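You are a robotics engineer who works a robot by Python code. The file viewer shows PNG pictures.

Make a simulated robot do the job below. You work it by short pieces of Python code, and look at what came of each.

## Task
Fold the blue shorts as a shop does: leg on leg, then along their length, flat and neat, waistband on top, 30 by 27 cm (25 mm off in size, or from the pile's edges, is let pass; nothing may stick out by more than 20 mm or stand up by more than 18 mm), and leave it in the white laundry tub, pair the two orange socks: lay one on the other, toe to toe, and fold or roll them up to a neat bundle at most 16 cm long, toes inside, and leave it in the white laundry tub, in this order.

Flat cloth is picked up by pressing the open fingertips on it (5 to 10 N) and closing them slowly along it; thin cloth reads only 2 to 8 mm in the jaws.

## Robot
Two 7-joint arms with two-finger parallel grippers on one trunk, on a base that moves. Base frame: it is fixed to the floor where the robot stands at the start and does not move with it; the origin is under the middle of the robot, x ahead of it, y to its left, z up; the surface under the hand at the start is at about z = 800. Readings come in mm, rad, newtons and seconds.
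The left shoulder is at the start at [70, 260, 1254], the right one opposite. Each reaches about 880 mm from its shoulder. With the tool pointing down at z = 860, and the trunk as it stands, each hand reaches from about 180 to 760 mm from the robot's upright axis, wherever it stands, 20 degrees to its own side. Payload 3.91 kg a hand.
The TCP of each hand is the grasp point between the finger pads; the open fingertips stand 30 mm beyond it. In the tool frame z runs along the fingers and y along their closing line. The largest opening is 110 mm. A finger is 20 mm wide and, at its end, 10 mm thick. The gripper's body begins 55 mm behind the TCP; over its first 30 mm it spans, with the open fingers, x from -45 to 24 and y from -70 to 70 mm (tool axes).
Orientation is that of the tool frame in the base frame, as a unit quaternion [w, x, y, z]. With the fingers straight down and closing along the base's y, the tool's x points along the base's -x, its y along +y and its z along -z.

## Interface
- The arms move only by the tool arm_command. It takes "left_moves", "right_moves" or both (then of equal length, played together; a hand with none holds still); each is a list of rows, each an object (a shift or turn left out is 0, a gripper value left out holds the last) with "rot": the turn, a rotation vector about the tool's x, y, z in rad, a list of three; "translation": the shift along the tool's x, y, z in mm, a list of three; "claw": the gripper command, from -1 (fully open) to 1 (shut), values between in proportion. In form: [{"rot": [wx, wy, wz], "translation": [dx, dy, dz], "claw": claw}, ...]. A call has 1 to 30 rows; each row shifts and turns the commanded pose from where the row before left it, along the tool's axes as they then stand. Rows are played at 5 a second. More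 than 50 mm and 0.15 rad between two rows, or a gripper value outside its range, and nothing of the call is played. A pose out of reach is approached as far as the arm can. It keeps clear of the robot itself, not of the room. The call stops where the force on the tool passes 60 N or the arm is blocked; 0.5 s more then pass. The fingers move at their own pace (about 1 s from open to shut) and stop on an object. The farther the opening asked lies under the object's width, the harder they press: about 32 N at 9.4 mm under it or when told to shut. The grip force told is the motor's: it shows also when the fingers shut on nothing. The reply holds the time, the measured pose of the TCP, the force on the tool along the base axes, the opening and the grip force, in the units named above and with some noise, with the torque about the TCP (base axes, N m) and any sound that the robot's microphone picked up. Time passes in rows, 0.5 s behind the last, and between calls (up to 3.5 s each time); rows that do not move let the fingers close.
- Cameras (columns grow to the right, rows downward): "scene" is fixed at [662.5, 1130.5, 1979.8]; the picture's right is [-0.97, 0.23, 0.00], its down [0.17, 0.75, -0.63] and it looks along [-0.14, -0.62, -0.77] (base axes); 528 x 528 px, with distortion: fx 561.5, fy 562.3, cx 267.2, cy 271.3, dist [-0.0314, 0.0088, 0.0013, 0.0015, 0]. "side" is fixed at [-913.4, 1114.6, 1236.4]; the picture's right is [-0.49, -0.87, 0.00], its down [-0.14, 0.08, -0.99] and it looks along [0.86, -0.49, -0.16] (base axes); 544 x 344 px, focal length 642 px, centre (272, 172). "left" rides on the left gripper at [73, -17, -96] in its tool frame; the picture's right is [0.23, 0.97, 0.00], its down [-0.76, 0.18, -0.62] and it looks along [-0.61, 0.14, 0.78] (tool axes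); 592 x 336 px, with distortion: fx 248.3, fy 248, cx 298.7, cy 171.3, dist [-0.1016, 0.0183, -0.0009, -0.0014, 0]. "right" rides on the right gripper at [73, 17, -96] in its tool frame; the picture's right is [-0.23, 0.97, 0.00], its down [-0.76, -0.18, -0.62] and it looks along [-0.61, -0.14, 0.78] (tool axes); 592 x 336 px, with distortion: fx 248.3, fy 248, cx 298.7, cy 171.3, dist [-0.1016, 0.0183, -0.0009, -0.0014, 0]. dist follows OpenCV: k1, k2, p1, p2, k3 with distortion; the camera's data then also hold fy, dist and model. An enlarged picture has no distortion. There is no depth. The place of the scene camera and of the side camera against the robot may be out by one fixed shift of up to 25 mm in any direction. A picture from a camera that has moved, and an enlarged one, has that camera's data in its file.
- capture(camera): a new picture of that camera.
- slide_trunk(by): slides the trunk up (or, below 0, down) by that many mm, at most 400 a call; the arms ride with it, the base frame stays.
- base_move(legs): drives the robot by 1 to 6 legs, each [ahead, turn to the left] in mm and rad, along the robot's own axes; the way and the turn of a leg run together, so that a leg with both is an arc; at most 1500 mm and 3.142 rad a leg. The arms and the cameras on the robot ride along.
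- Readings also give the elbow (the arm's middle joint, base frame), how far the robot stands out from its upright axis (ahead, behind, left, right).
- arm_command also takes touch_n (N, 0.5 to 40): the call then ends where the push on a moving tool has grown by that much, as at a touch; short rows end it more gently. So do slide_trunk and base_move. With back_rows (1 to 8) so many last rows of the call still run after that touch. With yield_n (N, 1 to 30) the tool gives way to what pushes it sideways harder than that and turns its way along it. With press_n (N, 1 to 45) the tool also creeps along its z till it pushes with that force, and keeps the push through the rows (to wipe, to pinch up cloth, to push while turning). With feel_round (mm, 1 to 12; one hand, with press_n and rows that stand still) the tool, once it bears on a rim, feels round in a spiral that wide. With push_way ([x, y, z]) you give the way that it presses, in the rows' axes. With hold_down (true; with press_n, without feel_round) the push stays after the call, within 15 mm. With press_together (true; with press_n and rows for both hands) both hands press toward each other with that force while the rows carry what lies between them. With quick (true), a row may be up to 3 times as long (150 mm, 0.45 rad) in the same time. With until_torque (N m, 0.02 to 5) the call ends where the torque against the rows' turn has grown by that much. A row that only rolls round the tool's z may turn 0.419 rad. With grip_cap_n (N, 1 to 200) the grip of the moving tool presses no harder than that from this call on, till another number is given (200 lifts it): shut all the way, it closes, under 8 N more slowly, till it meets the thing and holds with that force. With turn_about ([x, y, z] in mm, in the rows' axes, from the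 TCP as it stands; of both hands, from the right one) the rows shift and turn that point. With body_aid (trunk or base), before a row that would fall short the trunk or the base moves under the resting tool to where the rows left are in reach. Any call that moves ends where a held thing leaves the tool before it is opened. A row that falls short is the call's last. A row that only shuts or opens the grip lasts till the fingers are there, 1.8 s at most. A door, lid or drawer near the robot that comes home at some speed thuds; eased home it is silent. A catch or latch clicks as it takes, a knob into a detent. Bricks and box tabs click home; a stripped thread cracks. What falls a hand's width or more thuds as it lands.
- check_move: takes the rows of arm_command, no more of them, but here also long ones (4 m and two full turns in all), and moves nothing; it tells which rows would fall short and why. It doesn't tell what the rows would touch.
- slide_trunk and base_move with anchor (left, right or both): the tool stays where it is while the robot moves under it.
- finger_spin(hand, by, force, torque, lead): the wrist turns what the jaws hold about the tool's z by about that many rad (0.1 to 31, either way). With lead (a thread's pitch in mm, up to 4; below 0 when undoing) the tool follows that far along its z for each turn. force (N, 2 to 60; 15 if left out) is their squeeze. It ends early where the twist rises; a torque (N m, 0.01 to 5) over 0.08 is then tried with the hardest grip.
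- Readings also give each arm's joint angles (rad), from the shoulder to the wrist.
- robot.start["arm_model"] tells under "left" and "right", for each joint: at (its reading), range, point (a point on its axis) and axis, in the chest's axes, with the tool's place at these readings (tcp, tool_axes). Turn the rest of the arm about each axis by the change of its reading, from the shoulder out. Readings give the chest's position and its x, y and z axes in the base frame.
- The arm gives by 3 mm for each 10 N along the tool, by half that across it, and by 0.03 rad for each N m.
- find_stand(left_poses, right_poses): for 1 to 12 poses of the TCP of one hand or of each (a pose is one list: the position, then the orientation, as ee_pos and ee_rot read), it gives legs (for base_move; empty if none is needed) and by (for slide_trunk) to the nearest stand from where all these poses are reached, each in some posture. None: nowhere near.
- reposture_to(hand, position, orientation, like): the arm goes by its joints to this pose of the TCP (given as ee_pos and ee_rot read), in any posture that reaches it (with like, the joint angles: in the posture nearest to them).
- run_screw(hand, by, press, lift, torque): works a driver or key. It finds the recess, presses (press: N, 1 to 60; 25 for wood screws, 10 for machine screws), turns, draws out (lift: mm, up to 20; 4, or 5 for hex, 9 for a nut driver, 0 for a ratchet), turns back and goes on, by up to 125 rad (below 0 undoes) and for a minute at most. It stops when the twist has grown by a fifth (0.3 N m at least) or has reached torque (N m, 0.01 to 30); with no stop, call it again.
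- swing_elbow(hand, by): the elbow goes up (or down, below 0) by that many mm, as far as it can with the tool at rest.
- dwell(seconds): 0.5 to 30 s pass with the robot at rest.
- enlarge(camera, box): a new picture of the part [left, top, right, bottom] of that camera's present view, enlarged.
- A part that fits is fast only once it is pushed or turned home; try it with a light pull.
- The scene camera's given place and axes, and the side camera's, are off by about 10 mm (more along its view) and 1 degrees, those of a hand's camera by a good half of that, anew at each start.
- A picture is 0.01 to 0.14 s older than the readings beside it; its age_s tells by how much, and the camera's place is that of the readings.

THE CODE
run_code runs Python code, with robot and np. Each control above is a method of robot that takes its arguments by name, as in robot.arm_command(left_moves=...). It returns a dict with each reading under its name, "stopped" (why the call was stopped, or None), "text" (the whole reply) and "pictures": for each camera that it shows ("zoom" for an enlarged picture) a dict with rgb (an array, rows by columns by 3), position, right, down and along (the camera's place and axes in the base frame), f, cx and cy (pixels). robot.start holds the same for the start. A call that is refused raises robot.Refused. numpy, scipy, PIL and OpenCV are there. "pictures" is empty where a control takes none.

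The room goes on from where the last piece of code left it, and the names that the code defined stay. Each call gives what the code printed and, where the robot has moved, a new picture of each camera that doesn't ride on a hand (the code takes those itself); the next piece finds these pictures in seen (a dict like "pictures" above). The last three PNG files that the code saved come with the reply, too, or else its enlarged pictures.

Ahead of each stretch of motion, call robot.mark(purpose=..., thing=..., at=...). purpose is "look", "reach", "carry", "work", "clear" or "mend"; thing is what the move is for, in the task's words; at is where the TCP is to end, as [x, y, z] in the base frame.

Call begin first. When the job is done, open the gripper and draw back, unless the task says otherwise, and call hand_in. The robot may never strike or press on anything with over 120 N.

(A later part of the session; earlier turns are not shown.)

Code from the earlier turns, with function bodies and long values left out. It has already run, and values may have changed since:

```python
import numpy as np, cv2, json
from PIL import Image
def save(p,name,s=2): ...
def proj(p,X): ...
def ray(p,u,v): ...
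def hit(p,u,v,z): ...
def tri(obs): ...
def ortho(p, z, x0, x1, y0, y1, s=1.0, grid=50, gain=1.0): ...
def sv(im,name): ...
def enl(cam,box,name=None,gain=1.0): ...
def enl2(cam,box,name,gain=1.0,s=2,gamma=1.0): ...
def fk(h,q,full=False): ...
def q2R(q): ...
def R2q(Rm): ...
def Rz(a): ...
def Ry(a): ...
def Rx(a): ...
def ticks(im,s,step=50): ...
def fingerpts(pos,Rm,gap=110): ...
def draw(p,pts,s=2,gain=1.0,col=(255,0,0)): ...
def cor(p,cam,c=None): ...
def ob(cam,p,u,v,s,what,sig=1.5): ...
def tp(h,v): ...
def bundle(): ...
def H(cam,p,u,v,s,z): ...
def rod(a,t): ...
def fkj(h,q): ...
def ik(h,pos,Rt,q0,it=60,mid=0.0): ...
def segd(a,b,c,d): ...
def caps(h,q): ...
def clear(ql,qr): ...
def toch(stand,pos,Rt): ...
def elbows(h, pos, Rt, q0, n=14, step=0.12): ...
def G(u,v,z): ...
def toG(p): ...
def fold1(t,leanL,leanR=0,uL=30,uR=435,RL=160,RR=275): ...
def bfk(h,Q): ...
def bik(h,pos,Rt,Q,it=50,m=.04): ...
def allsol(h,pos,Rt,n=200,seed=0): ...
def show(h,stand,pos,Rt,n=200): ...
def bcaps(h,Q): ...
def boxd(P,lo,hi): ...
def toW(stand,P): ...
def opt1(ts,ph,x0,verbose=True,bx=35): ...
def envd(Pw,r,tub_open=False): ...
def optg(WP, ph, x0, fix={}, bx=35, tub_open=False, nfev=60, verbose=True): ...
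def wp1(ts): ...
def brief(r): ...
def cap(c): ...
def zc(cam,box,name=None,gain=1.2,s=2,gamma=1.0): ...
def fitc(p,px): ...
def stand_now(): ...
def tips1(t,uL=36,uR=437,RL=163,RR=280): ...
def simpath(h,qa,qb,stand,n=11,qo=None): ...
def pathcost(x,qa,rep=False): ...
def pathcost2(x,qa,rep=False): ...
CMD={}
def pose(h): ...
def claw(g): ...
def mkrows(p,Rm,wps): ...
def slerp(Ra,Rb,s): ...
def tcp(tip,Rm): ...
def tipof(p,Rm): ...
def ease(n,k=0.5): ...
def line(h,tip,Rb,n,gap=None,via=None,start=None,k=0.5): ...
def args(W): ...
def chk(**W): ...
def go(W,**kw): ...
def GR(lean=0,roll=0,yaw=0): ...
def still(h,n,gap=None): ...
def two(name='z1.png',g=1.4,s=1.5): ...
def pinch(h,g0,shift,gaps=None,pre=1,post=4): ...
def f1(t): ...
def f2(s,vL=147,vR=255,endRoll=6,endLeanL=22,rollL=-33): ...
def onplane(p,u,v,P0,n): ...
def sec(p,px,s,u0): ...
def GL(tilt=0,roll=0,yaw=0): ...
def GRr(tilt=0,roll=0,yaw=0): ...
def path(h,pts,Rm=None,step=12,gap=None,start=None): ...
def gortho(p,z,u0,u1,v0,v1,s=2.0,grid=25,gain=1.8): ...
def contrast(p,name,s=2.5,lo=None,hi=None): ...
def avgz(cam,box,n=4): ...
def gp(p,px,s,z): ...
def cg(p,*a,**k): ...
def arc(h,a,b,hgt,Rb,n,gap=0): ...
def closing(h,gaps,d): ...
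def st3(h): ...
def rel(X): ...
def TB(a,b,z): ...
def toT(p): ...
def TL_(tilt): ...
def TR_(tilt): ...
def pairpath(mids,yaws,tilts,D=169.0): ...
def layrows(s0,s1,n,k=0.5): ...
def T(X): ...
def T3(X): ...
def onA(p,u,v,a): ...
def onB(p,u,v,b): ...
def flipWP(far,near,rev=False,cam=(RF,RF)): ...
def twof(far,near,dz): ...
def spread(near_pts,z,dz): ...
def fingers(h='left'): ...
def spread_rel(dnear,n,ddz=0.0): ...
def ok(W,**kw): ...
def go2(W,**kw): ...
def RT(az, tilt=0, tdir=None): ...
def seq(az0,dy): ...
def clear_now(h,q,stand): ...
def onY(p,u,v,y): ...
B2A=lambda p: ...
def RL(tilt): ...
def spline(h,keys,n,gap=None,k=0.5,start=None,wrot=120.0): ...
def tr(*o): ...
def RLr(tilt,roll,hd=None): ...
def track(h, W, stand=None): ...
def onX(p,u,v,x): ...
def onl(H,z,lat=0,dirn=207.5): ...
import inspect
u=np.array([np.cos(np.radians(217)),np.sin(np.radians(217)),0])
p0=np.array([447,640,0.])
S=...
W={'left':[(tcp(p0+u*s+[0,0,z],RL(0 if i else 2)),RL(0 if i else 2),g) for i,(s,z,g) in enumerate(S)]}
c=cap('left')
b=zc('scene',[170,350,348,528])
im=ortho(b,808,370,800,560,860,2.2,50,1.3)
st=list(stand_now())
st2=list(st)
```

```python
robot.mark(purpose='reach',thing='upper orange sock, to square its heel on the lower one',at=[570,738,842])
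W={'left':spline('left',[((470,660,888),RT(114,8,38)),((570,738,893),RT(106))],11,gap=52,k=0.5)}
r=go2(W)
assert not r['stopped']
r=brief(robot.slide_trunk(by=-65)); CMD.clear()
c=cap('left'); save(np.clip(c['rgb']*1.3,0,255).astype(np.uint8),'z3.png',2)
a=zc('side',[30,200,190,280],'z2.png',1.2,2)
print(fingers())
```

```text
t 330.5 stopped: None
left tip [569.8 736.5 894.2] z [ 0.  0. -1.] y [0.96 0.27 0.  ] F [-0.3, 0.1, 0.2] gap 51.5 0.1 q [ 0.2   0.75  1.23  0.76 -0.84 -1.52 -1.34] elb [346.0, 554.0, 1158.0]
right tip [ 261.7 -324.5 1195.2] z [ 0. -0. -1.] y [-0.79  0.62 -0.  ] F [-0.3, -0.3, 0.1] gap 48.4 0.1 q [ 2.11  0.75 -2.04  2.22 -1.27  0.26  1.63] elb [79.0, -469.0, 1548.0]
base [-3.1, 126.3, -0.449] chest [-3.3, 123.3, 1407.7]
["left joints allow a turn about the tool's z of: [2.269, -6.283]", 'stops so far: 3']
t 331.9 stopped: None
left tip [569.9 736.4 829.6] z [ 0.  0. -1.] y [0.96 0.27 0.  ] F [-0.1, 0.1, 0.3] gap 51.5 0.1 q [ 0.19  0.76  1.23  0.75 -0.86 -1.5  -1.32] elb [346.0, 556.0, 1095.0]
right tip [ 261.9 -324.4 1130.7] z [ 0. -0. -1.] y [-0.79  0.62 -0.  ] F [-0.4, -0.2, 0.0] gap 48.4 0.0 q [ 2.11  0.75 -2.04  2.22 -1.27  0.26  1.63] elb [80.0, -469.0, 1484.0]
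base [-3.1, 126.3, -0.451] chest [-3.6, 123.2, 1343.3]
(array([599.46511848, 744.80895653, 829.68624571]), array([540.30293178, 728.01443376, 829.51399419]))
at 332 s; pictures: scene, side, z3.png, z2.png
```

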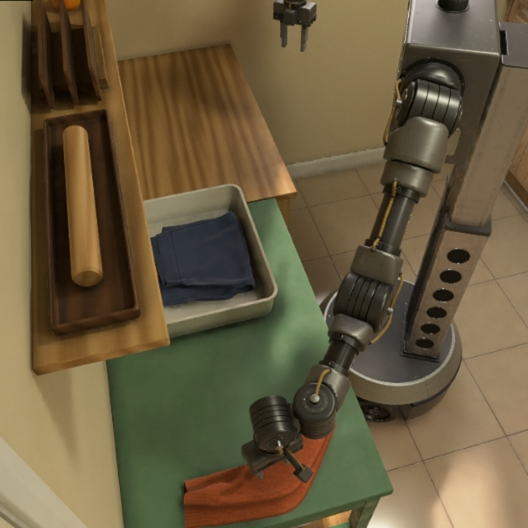

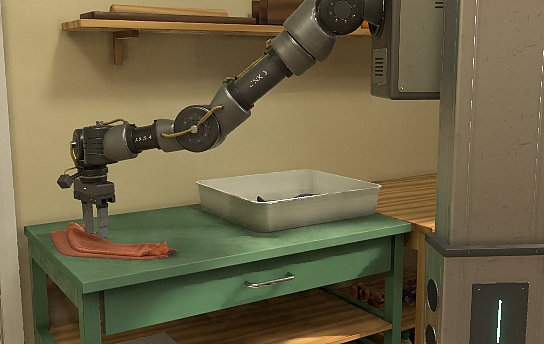

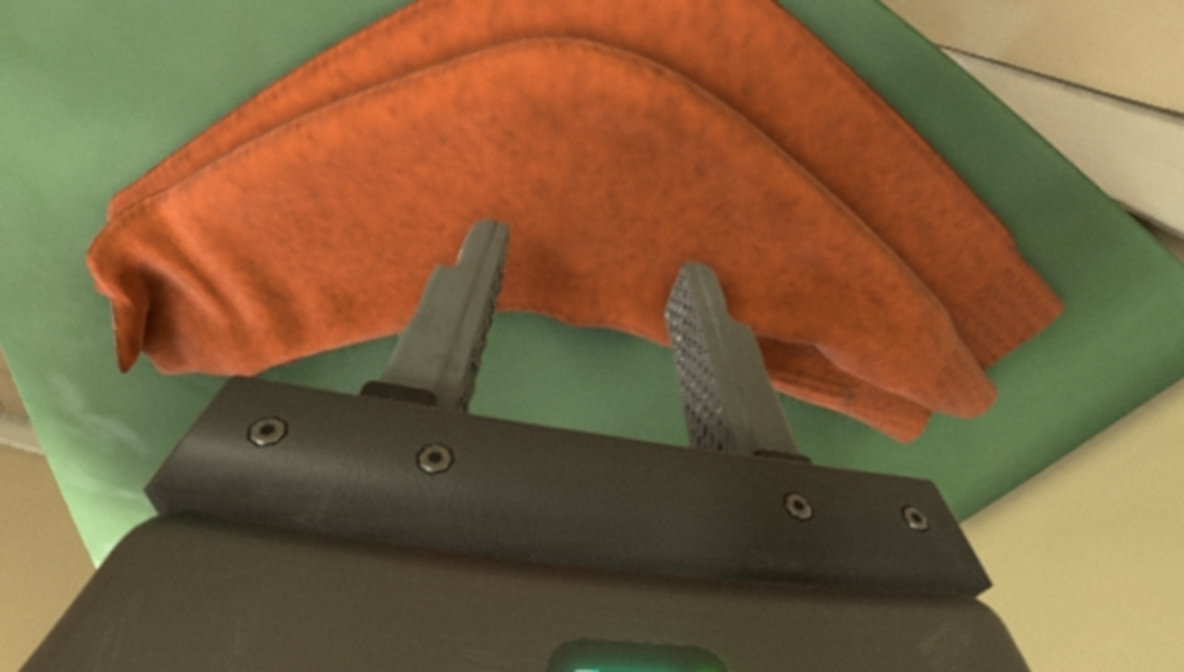

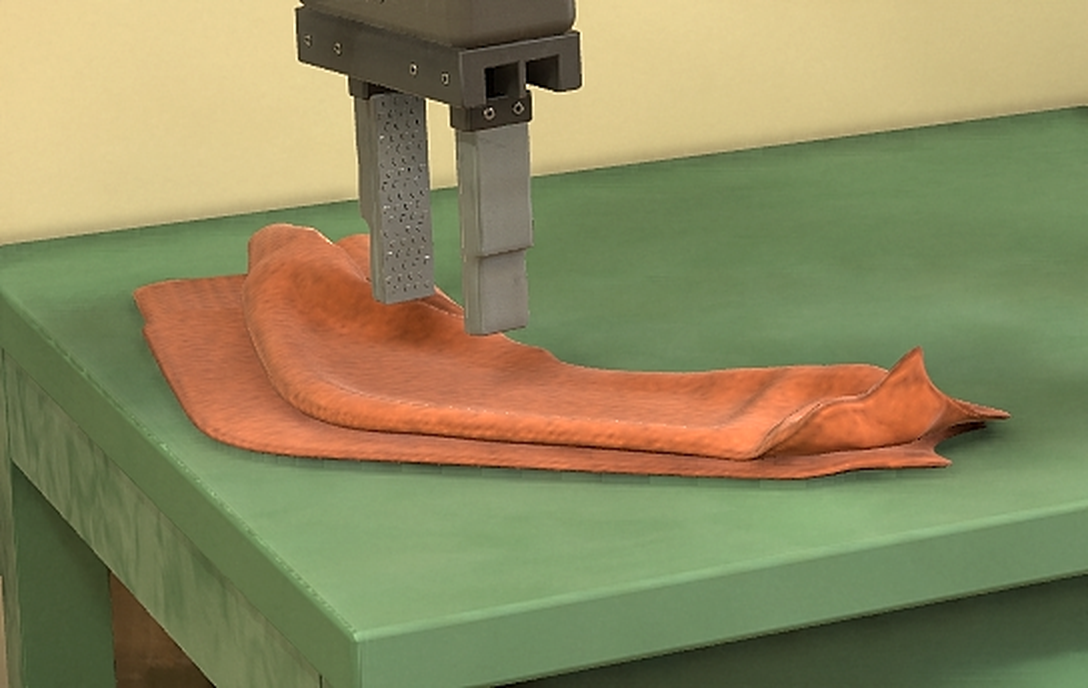

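```python
robot.mark(purpose='work',thing='upper orange sock: slide its heel onto the lower heel',at=[568,761,836])
Rm=RT(106)
r=go2({'left':line('left',(570,737,812),Rm,4,k=0.4)})
W={'left':still('left',2)+[(tcp((570-0.3*i,737+3.2*i,812),Rm),Rm,None) for i in range(1,5)]}
r=go2(W,press_n=2)
c=cap('left'); save(np.clip(c['rgb']*1.3,0,255).astype(np.uint8),'z3.png',2)
a=zc('side',[30,200,190,280],'z2.png',1.2,2)
b=zc('scene',[170,350,348,528],'z1.png',1.3,2)
```

```text
t 332.9 stopped: None
left tip [570.1 736.5 811.5] z [ 0.  0. -1.] y [0.96 0.28 0.  ] F [-0.1, 0.1, 0.4] gap 51.5 0.1 q [ 0.18  0.77  1.17  0.69 -0.79 -1.42 -1.34] elb [345.0, 559.0, 1098.0]
right tip [ 262.  -324.3 1130.2] z [ 0. -0. -1.] y [-0.79  0.62 -0.  ] F [-0.2, 0.2, -0.3] gap 48.4 0.2 q [ 2.11  0.75 -2.04  2.22 -1.27  0.26  1.63] elb [80.0, -469.0, 1484.0]
base [-3.1, 126.3, -0.451] chest [-3.4, 123.3, 1343.3]
["left joints allow a turn about the tool's z of: [2.094, -6.283]", 'stops so far: 3']
t 334.5 stopped: None
left tip [568.8 749.6 808.2] z [ 0.  0. -1.] y [0.96 0.28 0.  ] F [-0.1, -0.2, 0.4] gap 51.5 0.1 q [ 0.18  0.82  1.14  0.6  -0.74 -1.36 -1.39] elb [349.0, 570.0, 1110.0]
right tip [ 262.  -324.4 1130.2] z [ 0. -0. -1.] y [-0.79  0.62 -0.  ] F [-0.3, -0.2, -0.2] gap 48.4 0.0 q [ 2.11  0.75 -2.04  2.22 -1.27  0.26  1.63] elb [80.0, -469.0, 1484.0]
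base [-3.1, 126.3, -0.451] chest [-3.4, 123.2, 1343.3]
["left joints allow a turn about the tool's z of: [1.92, -6.109]", 'stops so far: 3']
at 335 s; pictures: scene, side, z3.png, z2.png, z1.png
```

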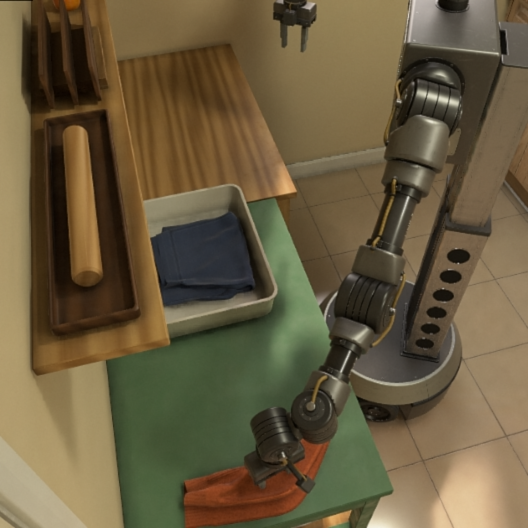

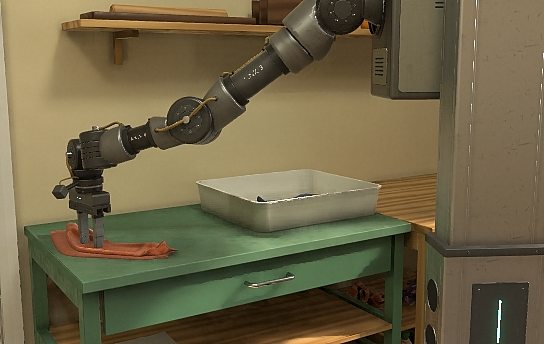

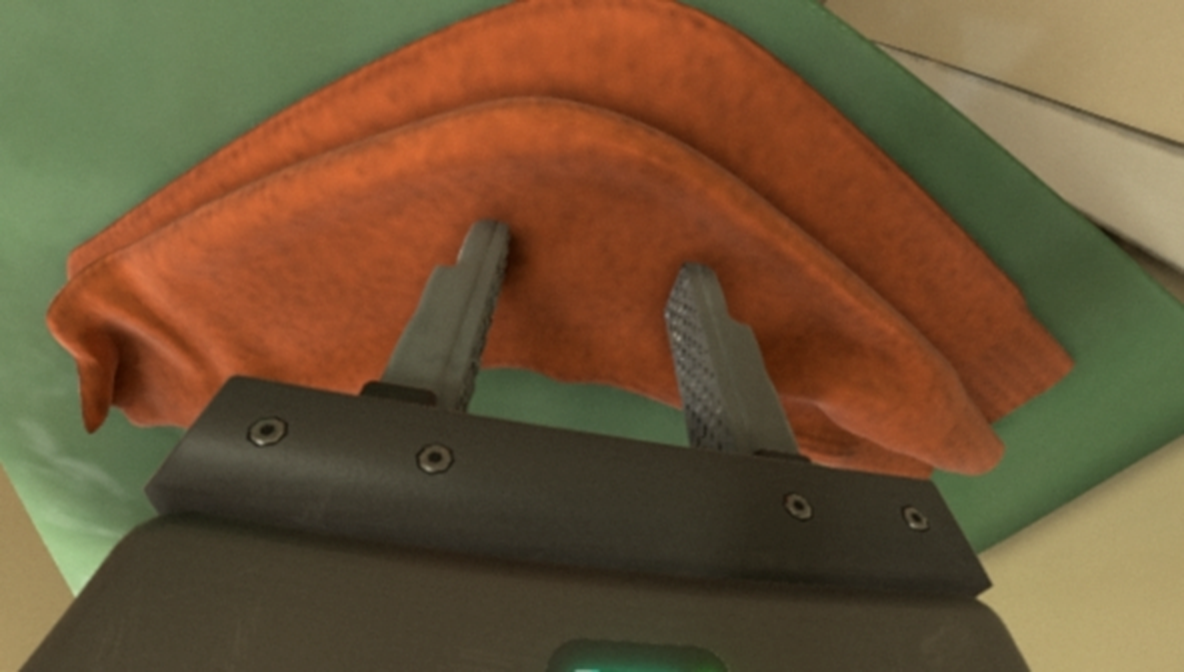

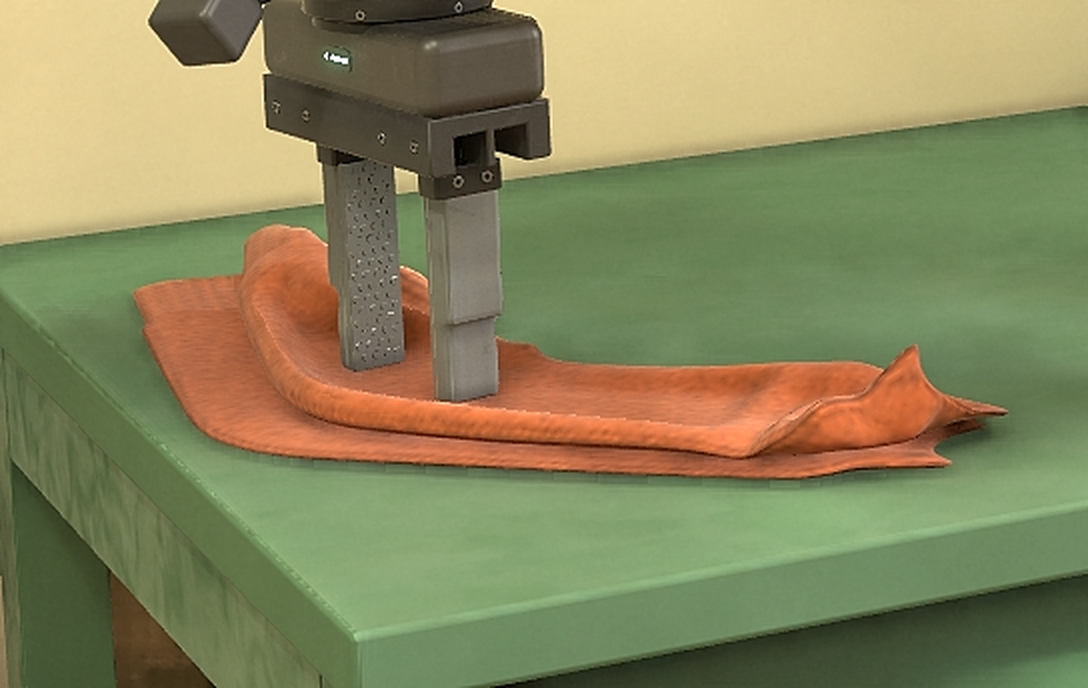

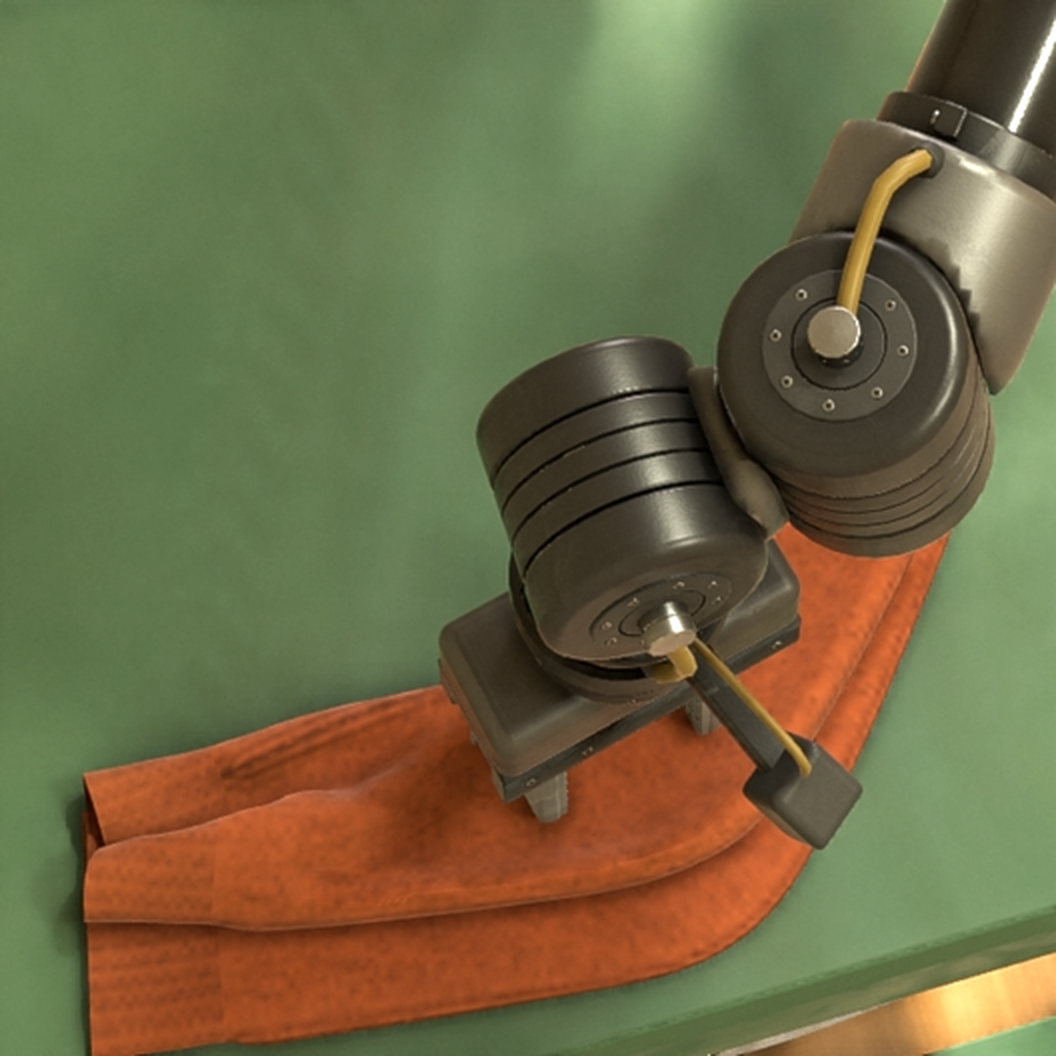

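```python
Rm=RT(106,6,106)
W={'left':line('left',(568.5,750,805.5),Rm,3,k=0.3)+[(tcp((568.5-0.3*i,750+3*i,805.5),Rm),Rm,None) for i in range(0,5)]}
r=go2(W)
c=cap('left'); save(np.clip(c['rgb']*1.3,0,255).astype(np.uint8),'z3.png',2)
a=zc('side',[30,200,190,280],'z2.png',1.2,2)
b=zc('scene',[170,350,348,528],'z1.png',1.3,2)
```

```text
t 336.6 stopped: None
left tip [566.5 761.7 806. ] z [-0.03  0.09 -1.  ] y [ 0.96  0.27 -0.  ] F [0.4, -1.3, 2.3] gap 51.5 0.0 q [ 0.15  0.81  1.03  0.64 -0.69 -1.33 -1.36] elb [344.0, 569.0, 1106.0]
right tip [ 261.8 -324.8 1130. ] z [ 0. -0. -1.] y [-0.79  0.62 -0.  ] F [-0.2, 0.0, -0.2] gap 48.4 0.1 q [ 2.11  0.75 -2.04  2.22 -1.27  0.26  1.63] elb [80.0, -469.0, 1484.0]
base [-3.1, 126.3, -0.451] chest [-3.6, 122.8, 1343.3]
["left joints allow a turn about the tool's z of: [2.094, -6.109]", 'stops so far: 3']
at 337 s; pictures: scene, side, z3.png, z2.png, z1.png
```

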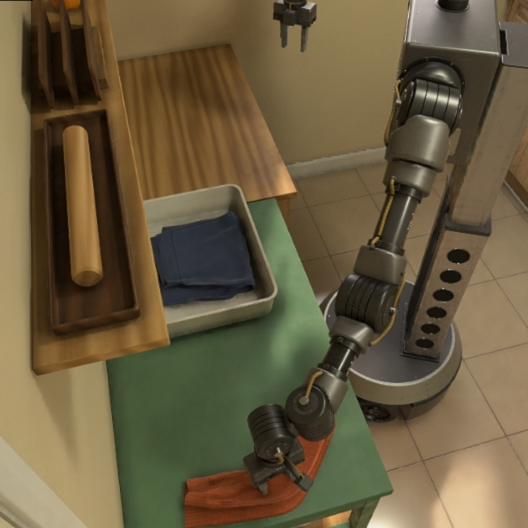

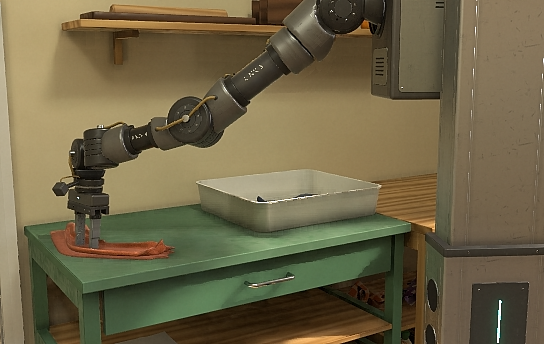

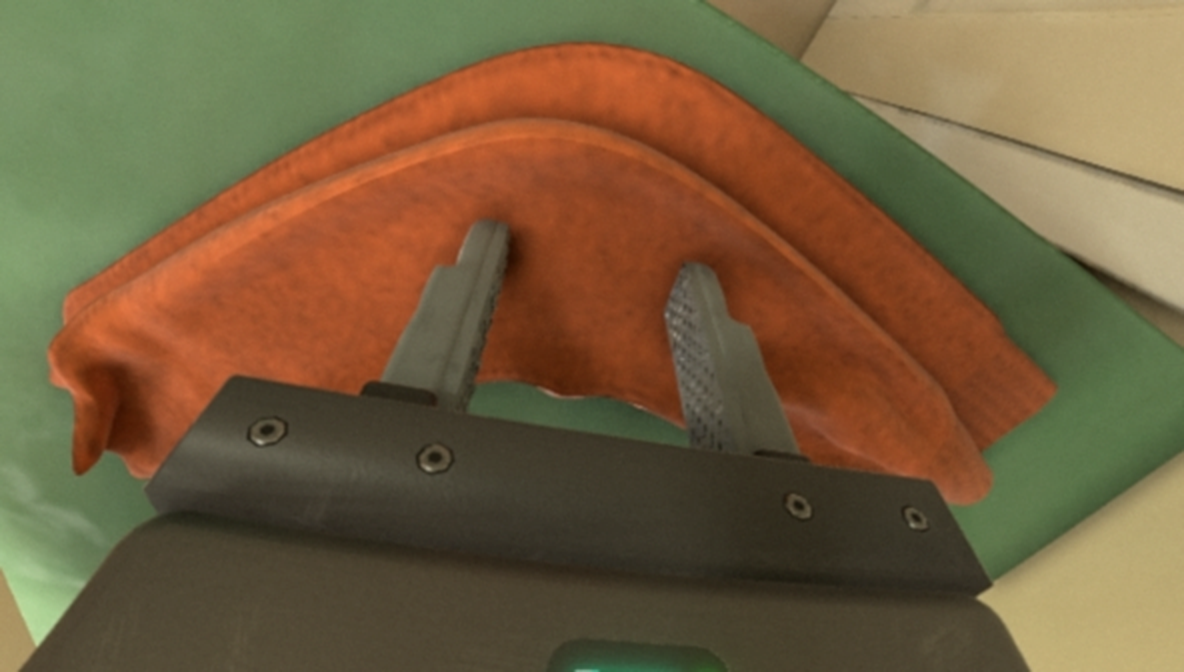

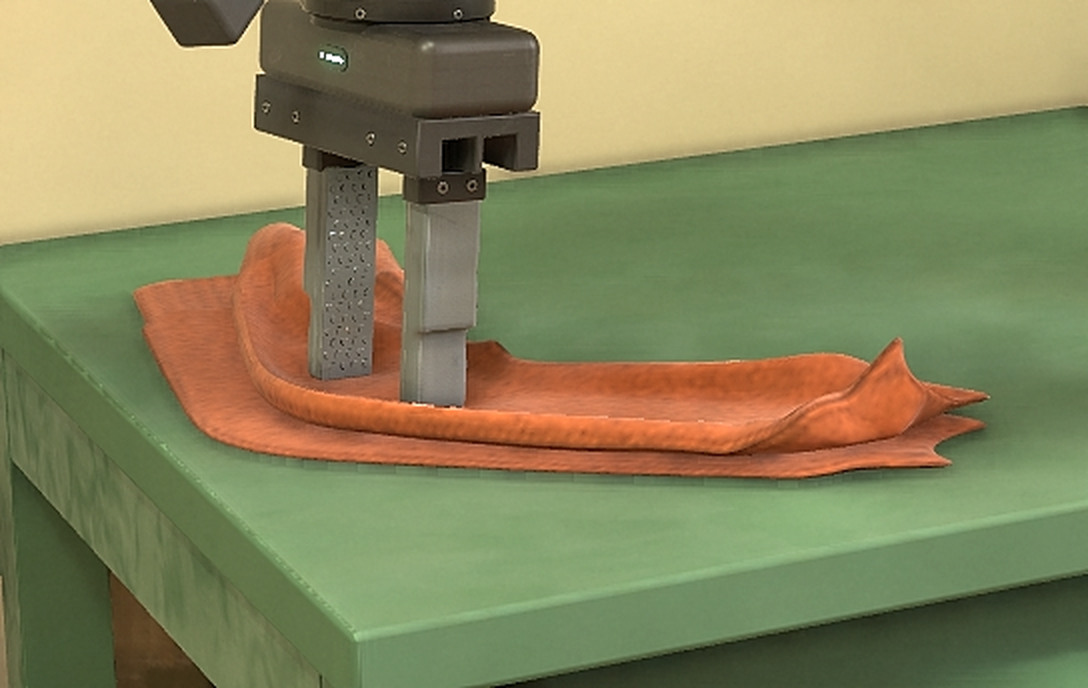

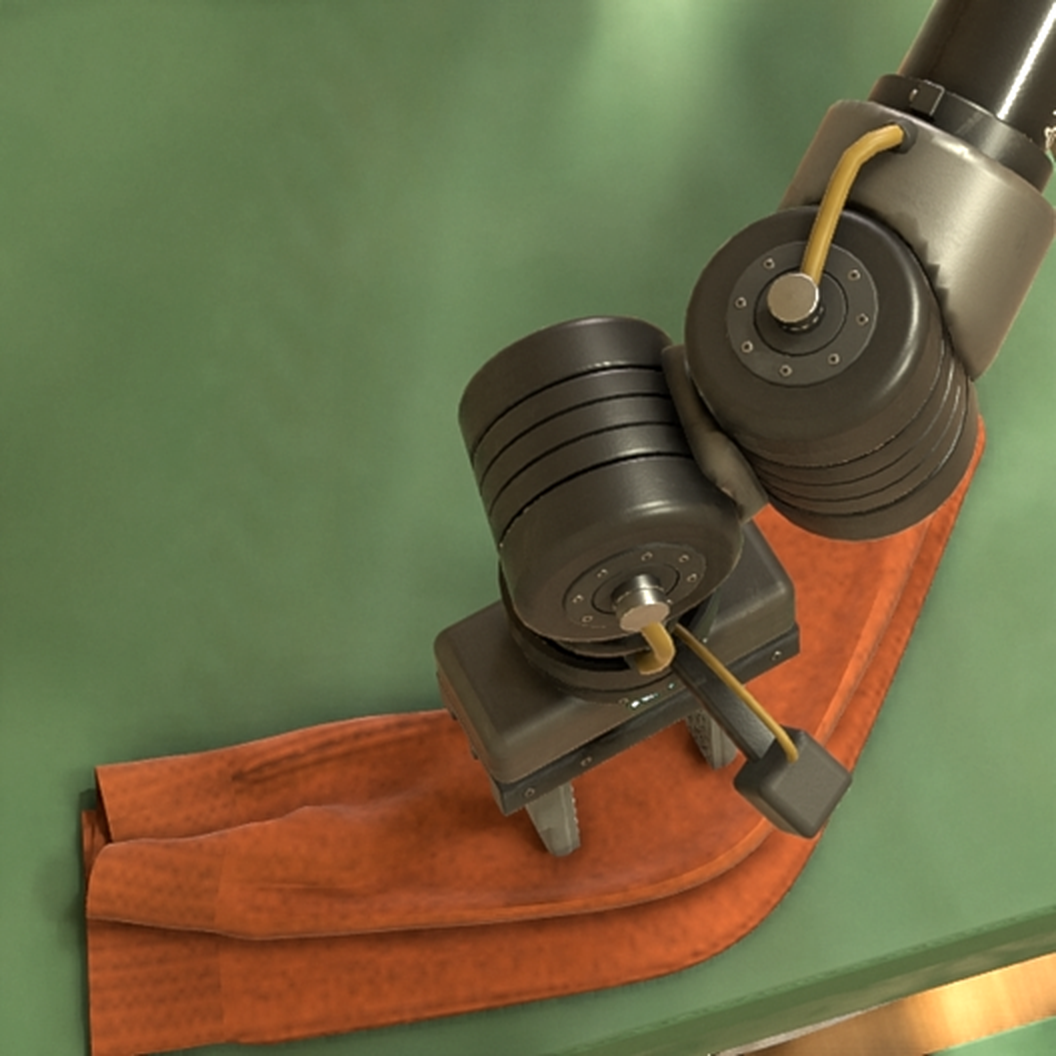

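```python
W={'left':spline('left',[((566,768,809.5),RT(106,9,106)),((564,782,810.5),RT(106,16,106)),((562,794,811.5),RT(106,22,106))],9,k=0.3)}
r=go2(W)
c=cap('left'); save(np.clip(c['rgb']*1.3,0,255).astype(np.uint8),'z3.png',2)
a=zc('side',[30,200,190,280],'z2.png',1.2,2)
b=zc('scene',[170,350,348,528],'z1.png',1.3,2)
```

```text
t 338.8 stopped: None
left tip [561.4 794.2 811.3] z [-0.11  0.36 -0.93] y [ 0.96  0.28 -0.  ] F [-0.3, -0.4, 0.7] gap 51.5 0.0 q [ 0.07  0.81  0.75  0.76 -0.52 -1.31 -1.27] elb [331.0, 571.0, 1100.0]
right tip [ 261.9 -324.5 1130.1] z [ 0. -0. -1.] y [-0.79  0.62 -0.  ] F [-0.1, -0.2, -0.1] gap 48.4 0.0 q [ 2.11  0.75 -2.04  2.22 -1.27  0.26  1.63] elb [80.0, -469.0, 1484.0]
base [-3.1, 126.3, -0.451] chest [-3.5, 123.1, 1343.3]
["left joints allow a turn about the tool's z of: [2.443, -6.283]", 'stops so far: 3']
at 339 s; pictures: scene, side, z3.png, z2.png, z1.png
```

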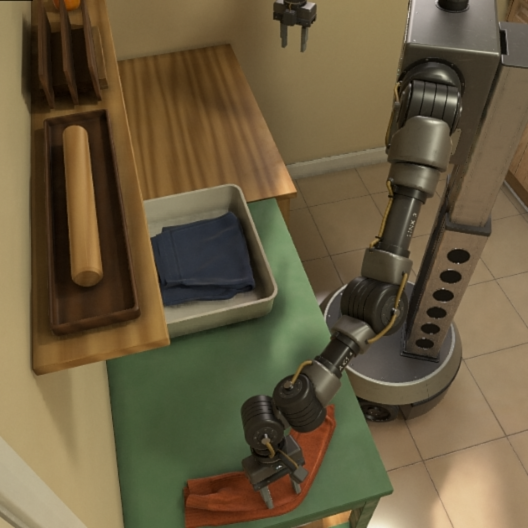

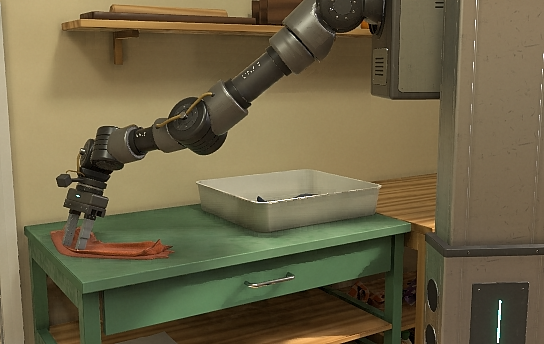

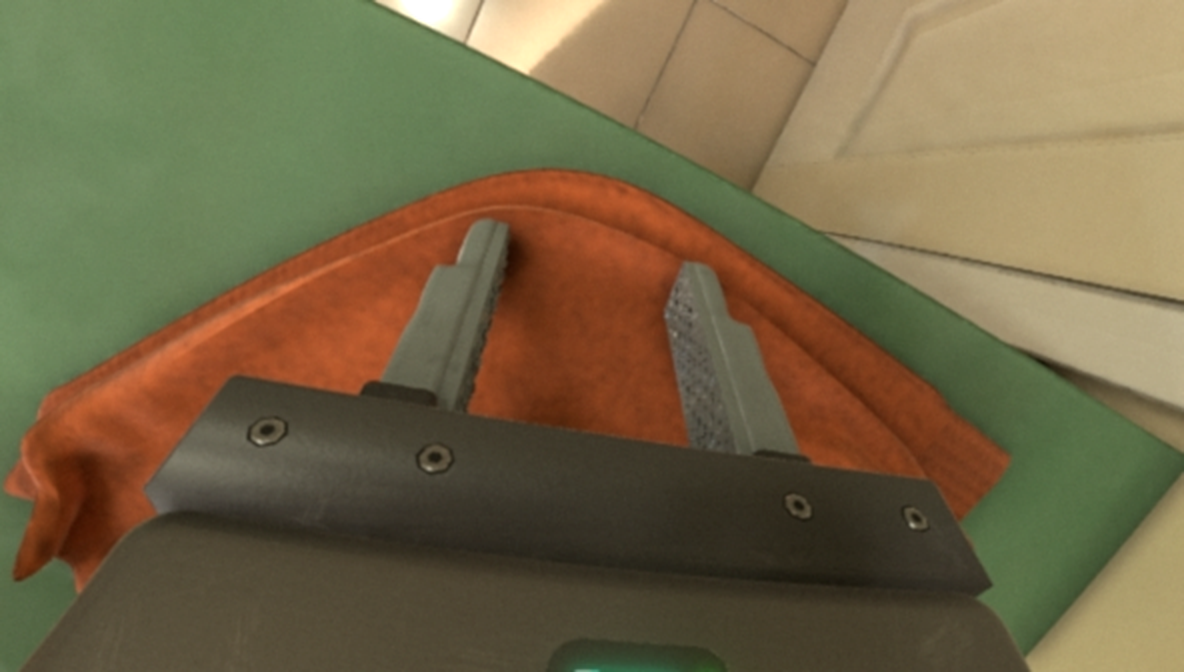

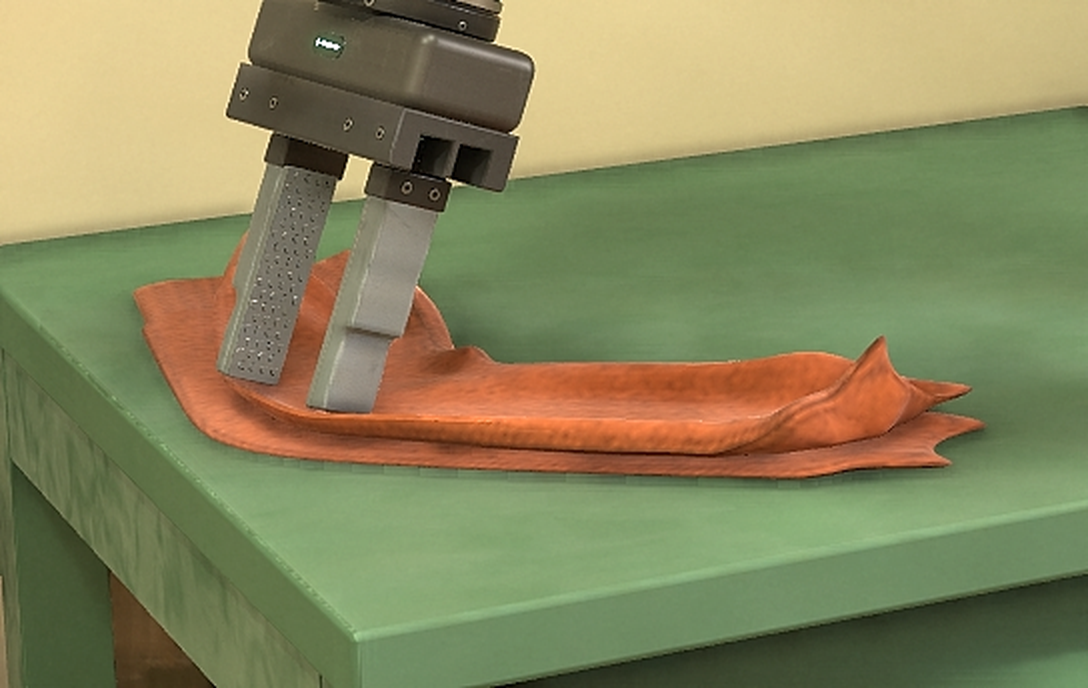

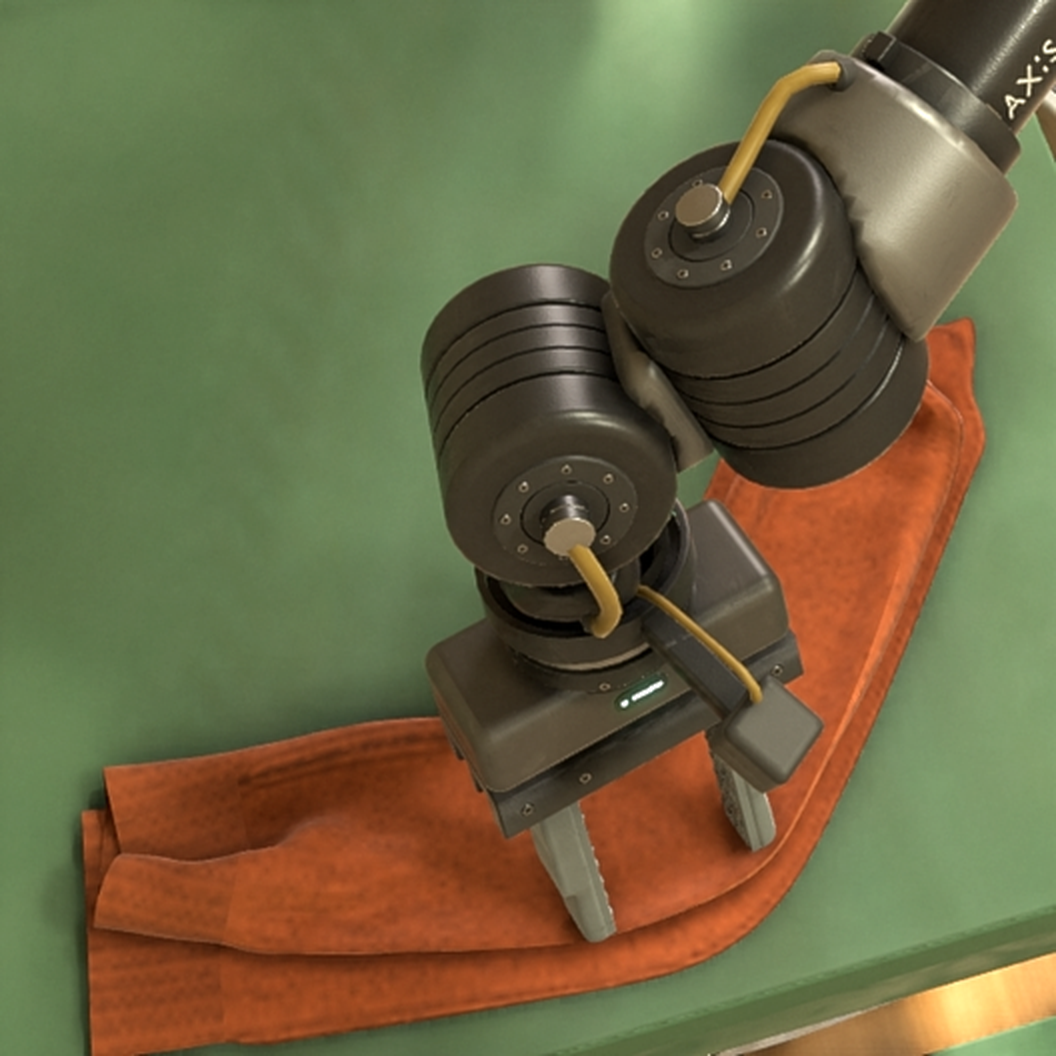

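```python
robot.mark(purpose='reach',thing='both orange socks near their toes',at=[466,652,836])
W={'left':spline('left',[((552,778,842),RT(110,16,100)),((492,690,852),RT(130,4,70)),((467,653,826),RT(139))],13,gap=56,k=0.5)}
r=go2(W)
c=cap('left'); save(np.clip(c['rgb']*1.3,0,255).astype(np.uint8),'z3.png',2)
a=zc('side',[30,200,190,280],'z2.png',1.2,2)
b=zc('scene',[170,350,348,528],'z1.png',1.3,2)
```

```text
t 341.9 stopped: None
left tip [465.7 653.3 826. ] z [-0.01  0.   -1.  ] y [ 0.66  0.75 -0.  ] F [-0.3, 0.4, 0.5] gap 55.8 0.1 q [ 0.22  0.28  1.56  1.53 -0.76 -1.9  -1.1 ] elb [300.0, 415.0, 997.0]
right tip [ 261.9 -324.6 1130.1] z [ 0. -0. -1.] y [-0.79  0.62 -0.  ] F [-0.3, -0.1, -0.4] gap 48.4 0.2 q [ 2.11  0.75 -2.04  2.22 -1.27  0.26  1.63] elb [80.0, -469.0, 1484.0]
base [-3.1, 126.3, -0.451] chest [-3.5, 123.0, 1343.3]
["left joints allow a turn about the tool's z of: [2.269, -0.524]", 'stops so far: 3']
at 342 s; pictures: scene, side, z3.png, z2.png, z1.png
```

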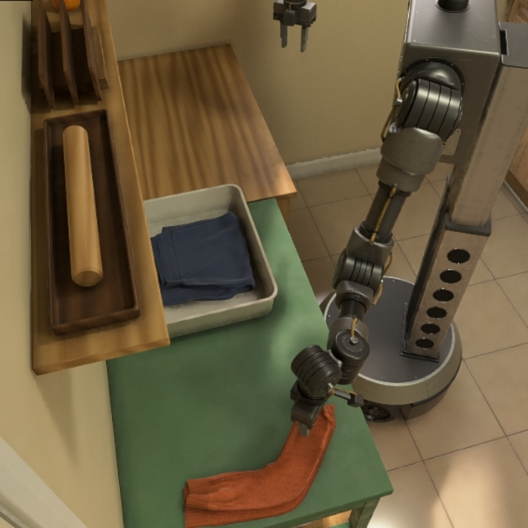

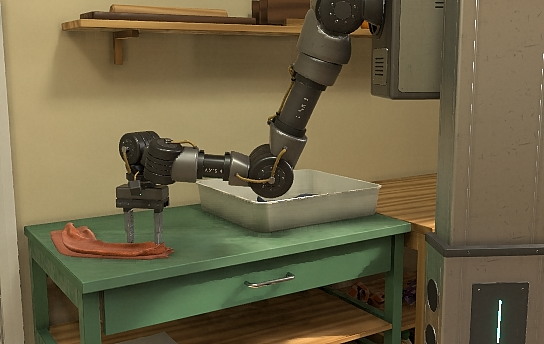

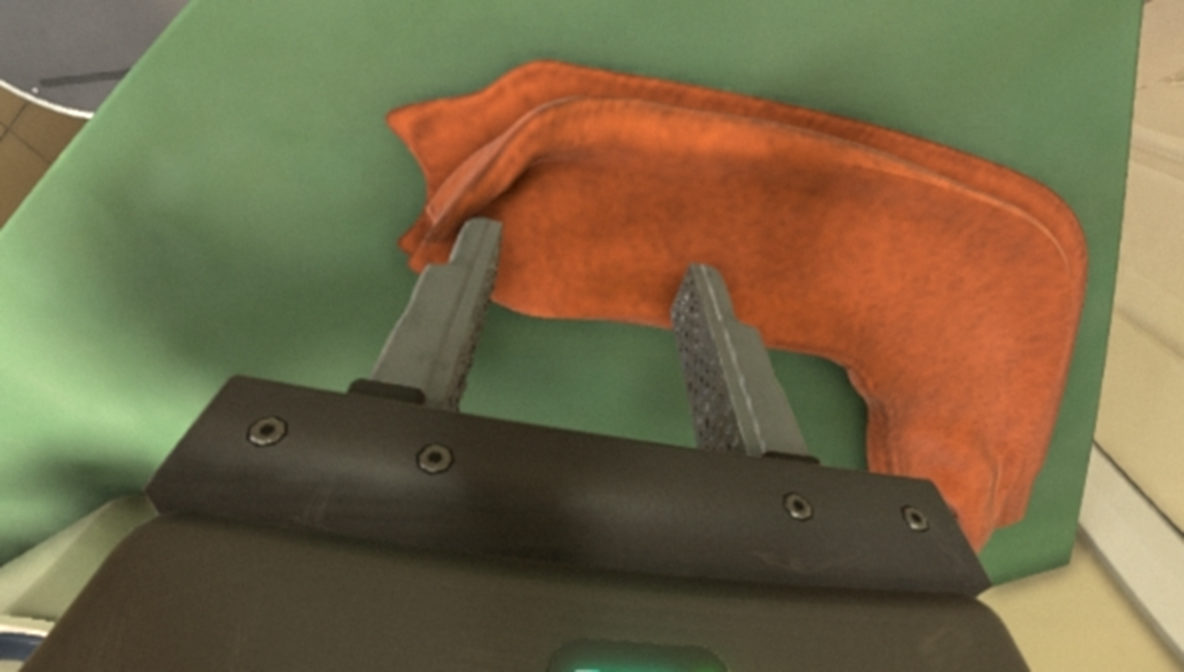

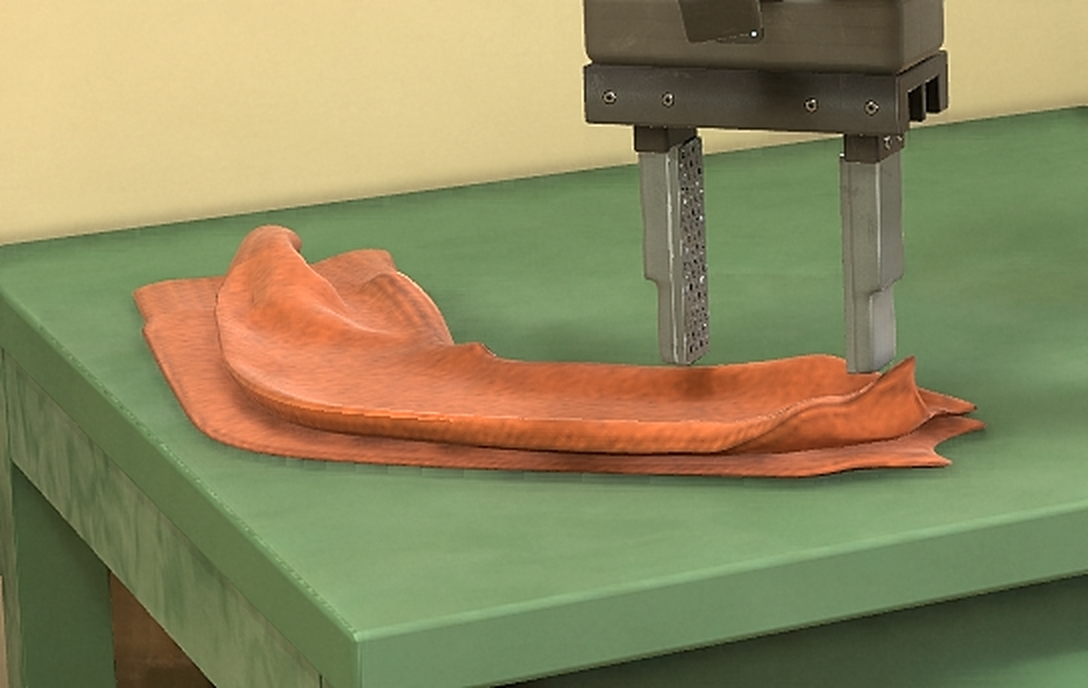

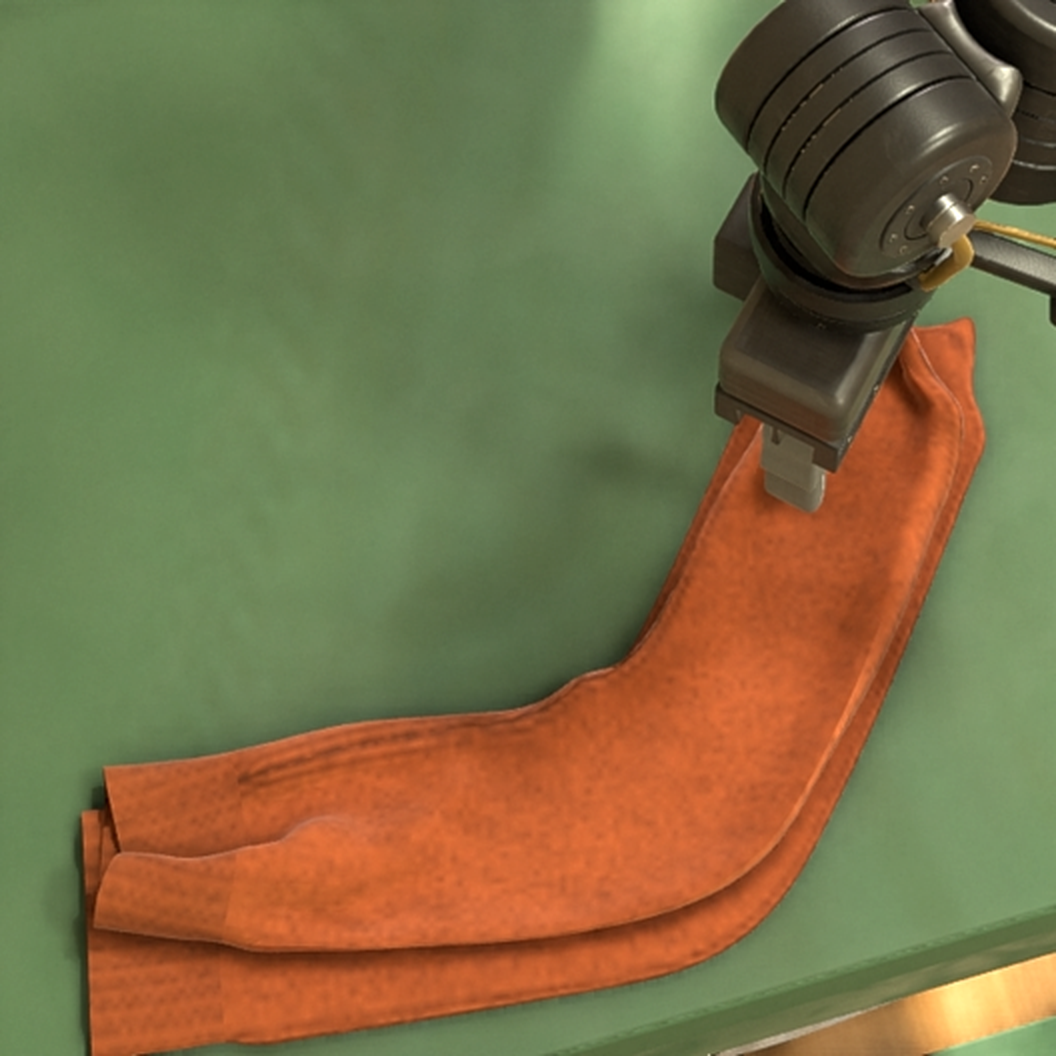

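```python
Rm=RT(139); u49=np.array([np.cos(np.radians(49)),np.sin(np.radians(49)),0])
r=go2({'left':line('left',(465,655,809),Rm,3,k=0.4)})
gaps=[51,46,41,36,31,26,21,16,11,6,0,0]
p_,_=CMD['left']
W={'left':still('left',4)+[(p_+u49*(56-max(g,4))*0.42+np.array([0,0,0]),Rm,g) for g in gaps]}
W['left'][-1]=(W['left'][-1][0]+u49*0.2,Rm,0)
r=go2(W,press_n=9)
c=cap('left'); save(np.clip(c['rgb']*1.3,0,255).astype(np.uint8),'z3.png',2)
a=zc('side',[80,200,190,280],'z2.png',1.2,2)
b=zc('scene',[170,350,348,528],'z1.png',1.3,2)
```

```text
t 343.1 stopped: None
left tip [463.7 656.  808.4] z [-0.01  0.   -1.  ] y [ 0.66  0.75 -0.  ] F [-0.3, -0.1, 0.5] gap 55.8 0.1 q [ 0.18  0.28  1.54  1.48 -0.75 -1.83 -1.08] elb [289.0, 421.0, 995.0]
right tip [ 261.9 -324.5 1130.1] z [ 0. -0. -1.] y [-0.79  0.62 -0.  ] F [-0.2, -0.1, -0.3] gap 48.4 0.0 q [ 2.11  0.75 -2.04  2.22 -1.27  0.26  1.63] elb [80.0, -469.0, 1484.0]
base [-3.1, 126.3, -0.451] chest [-3.5, 123.1, 1343.3]
["left joints allow a turn about the tool's z of: [2.269, -0.698]", 'stops so far: 3']
t 346.7 stopped: None
left tip [477.7 671.1 804.4] z [-0. -0. -1.] y [ 0.66  0.75 -0.  ] F [-2.5, -3.1, 9.3] gap 4.7 30.9 q [ 0.16  0.35  1.5   1.37 -0.73 -1.78 -1.05] elb [292.0, 444.0, 1003.0]
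right tip [ 260.8 -325.8 1129.8] z [ 0. -0. -1.] y [-0.79  0.62 -0.  ] F [-0.3, -0.3, -0.3] gap 48.4 0.1 q [ 2.11  0.75 -2.04  2.22 -1.27  0.26  1.63] elb [80.0, -469.0, 1484.0]
base [-3.1, 126.3, -0.449] chest [-4.9, 121.5, 1343.3]
["left joints allow a turn about the tool's z of: [2.443, -5.585]", 'stops so far: 3']
at 347 s; pictures: scene, side, z3.png, z2.png, z1.png
```

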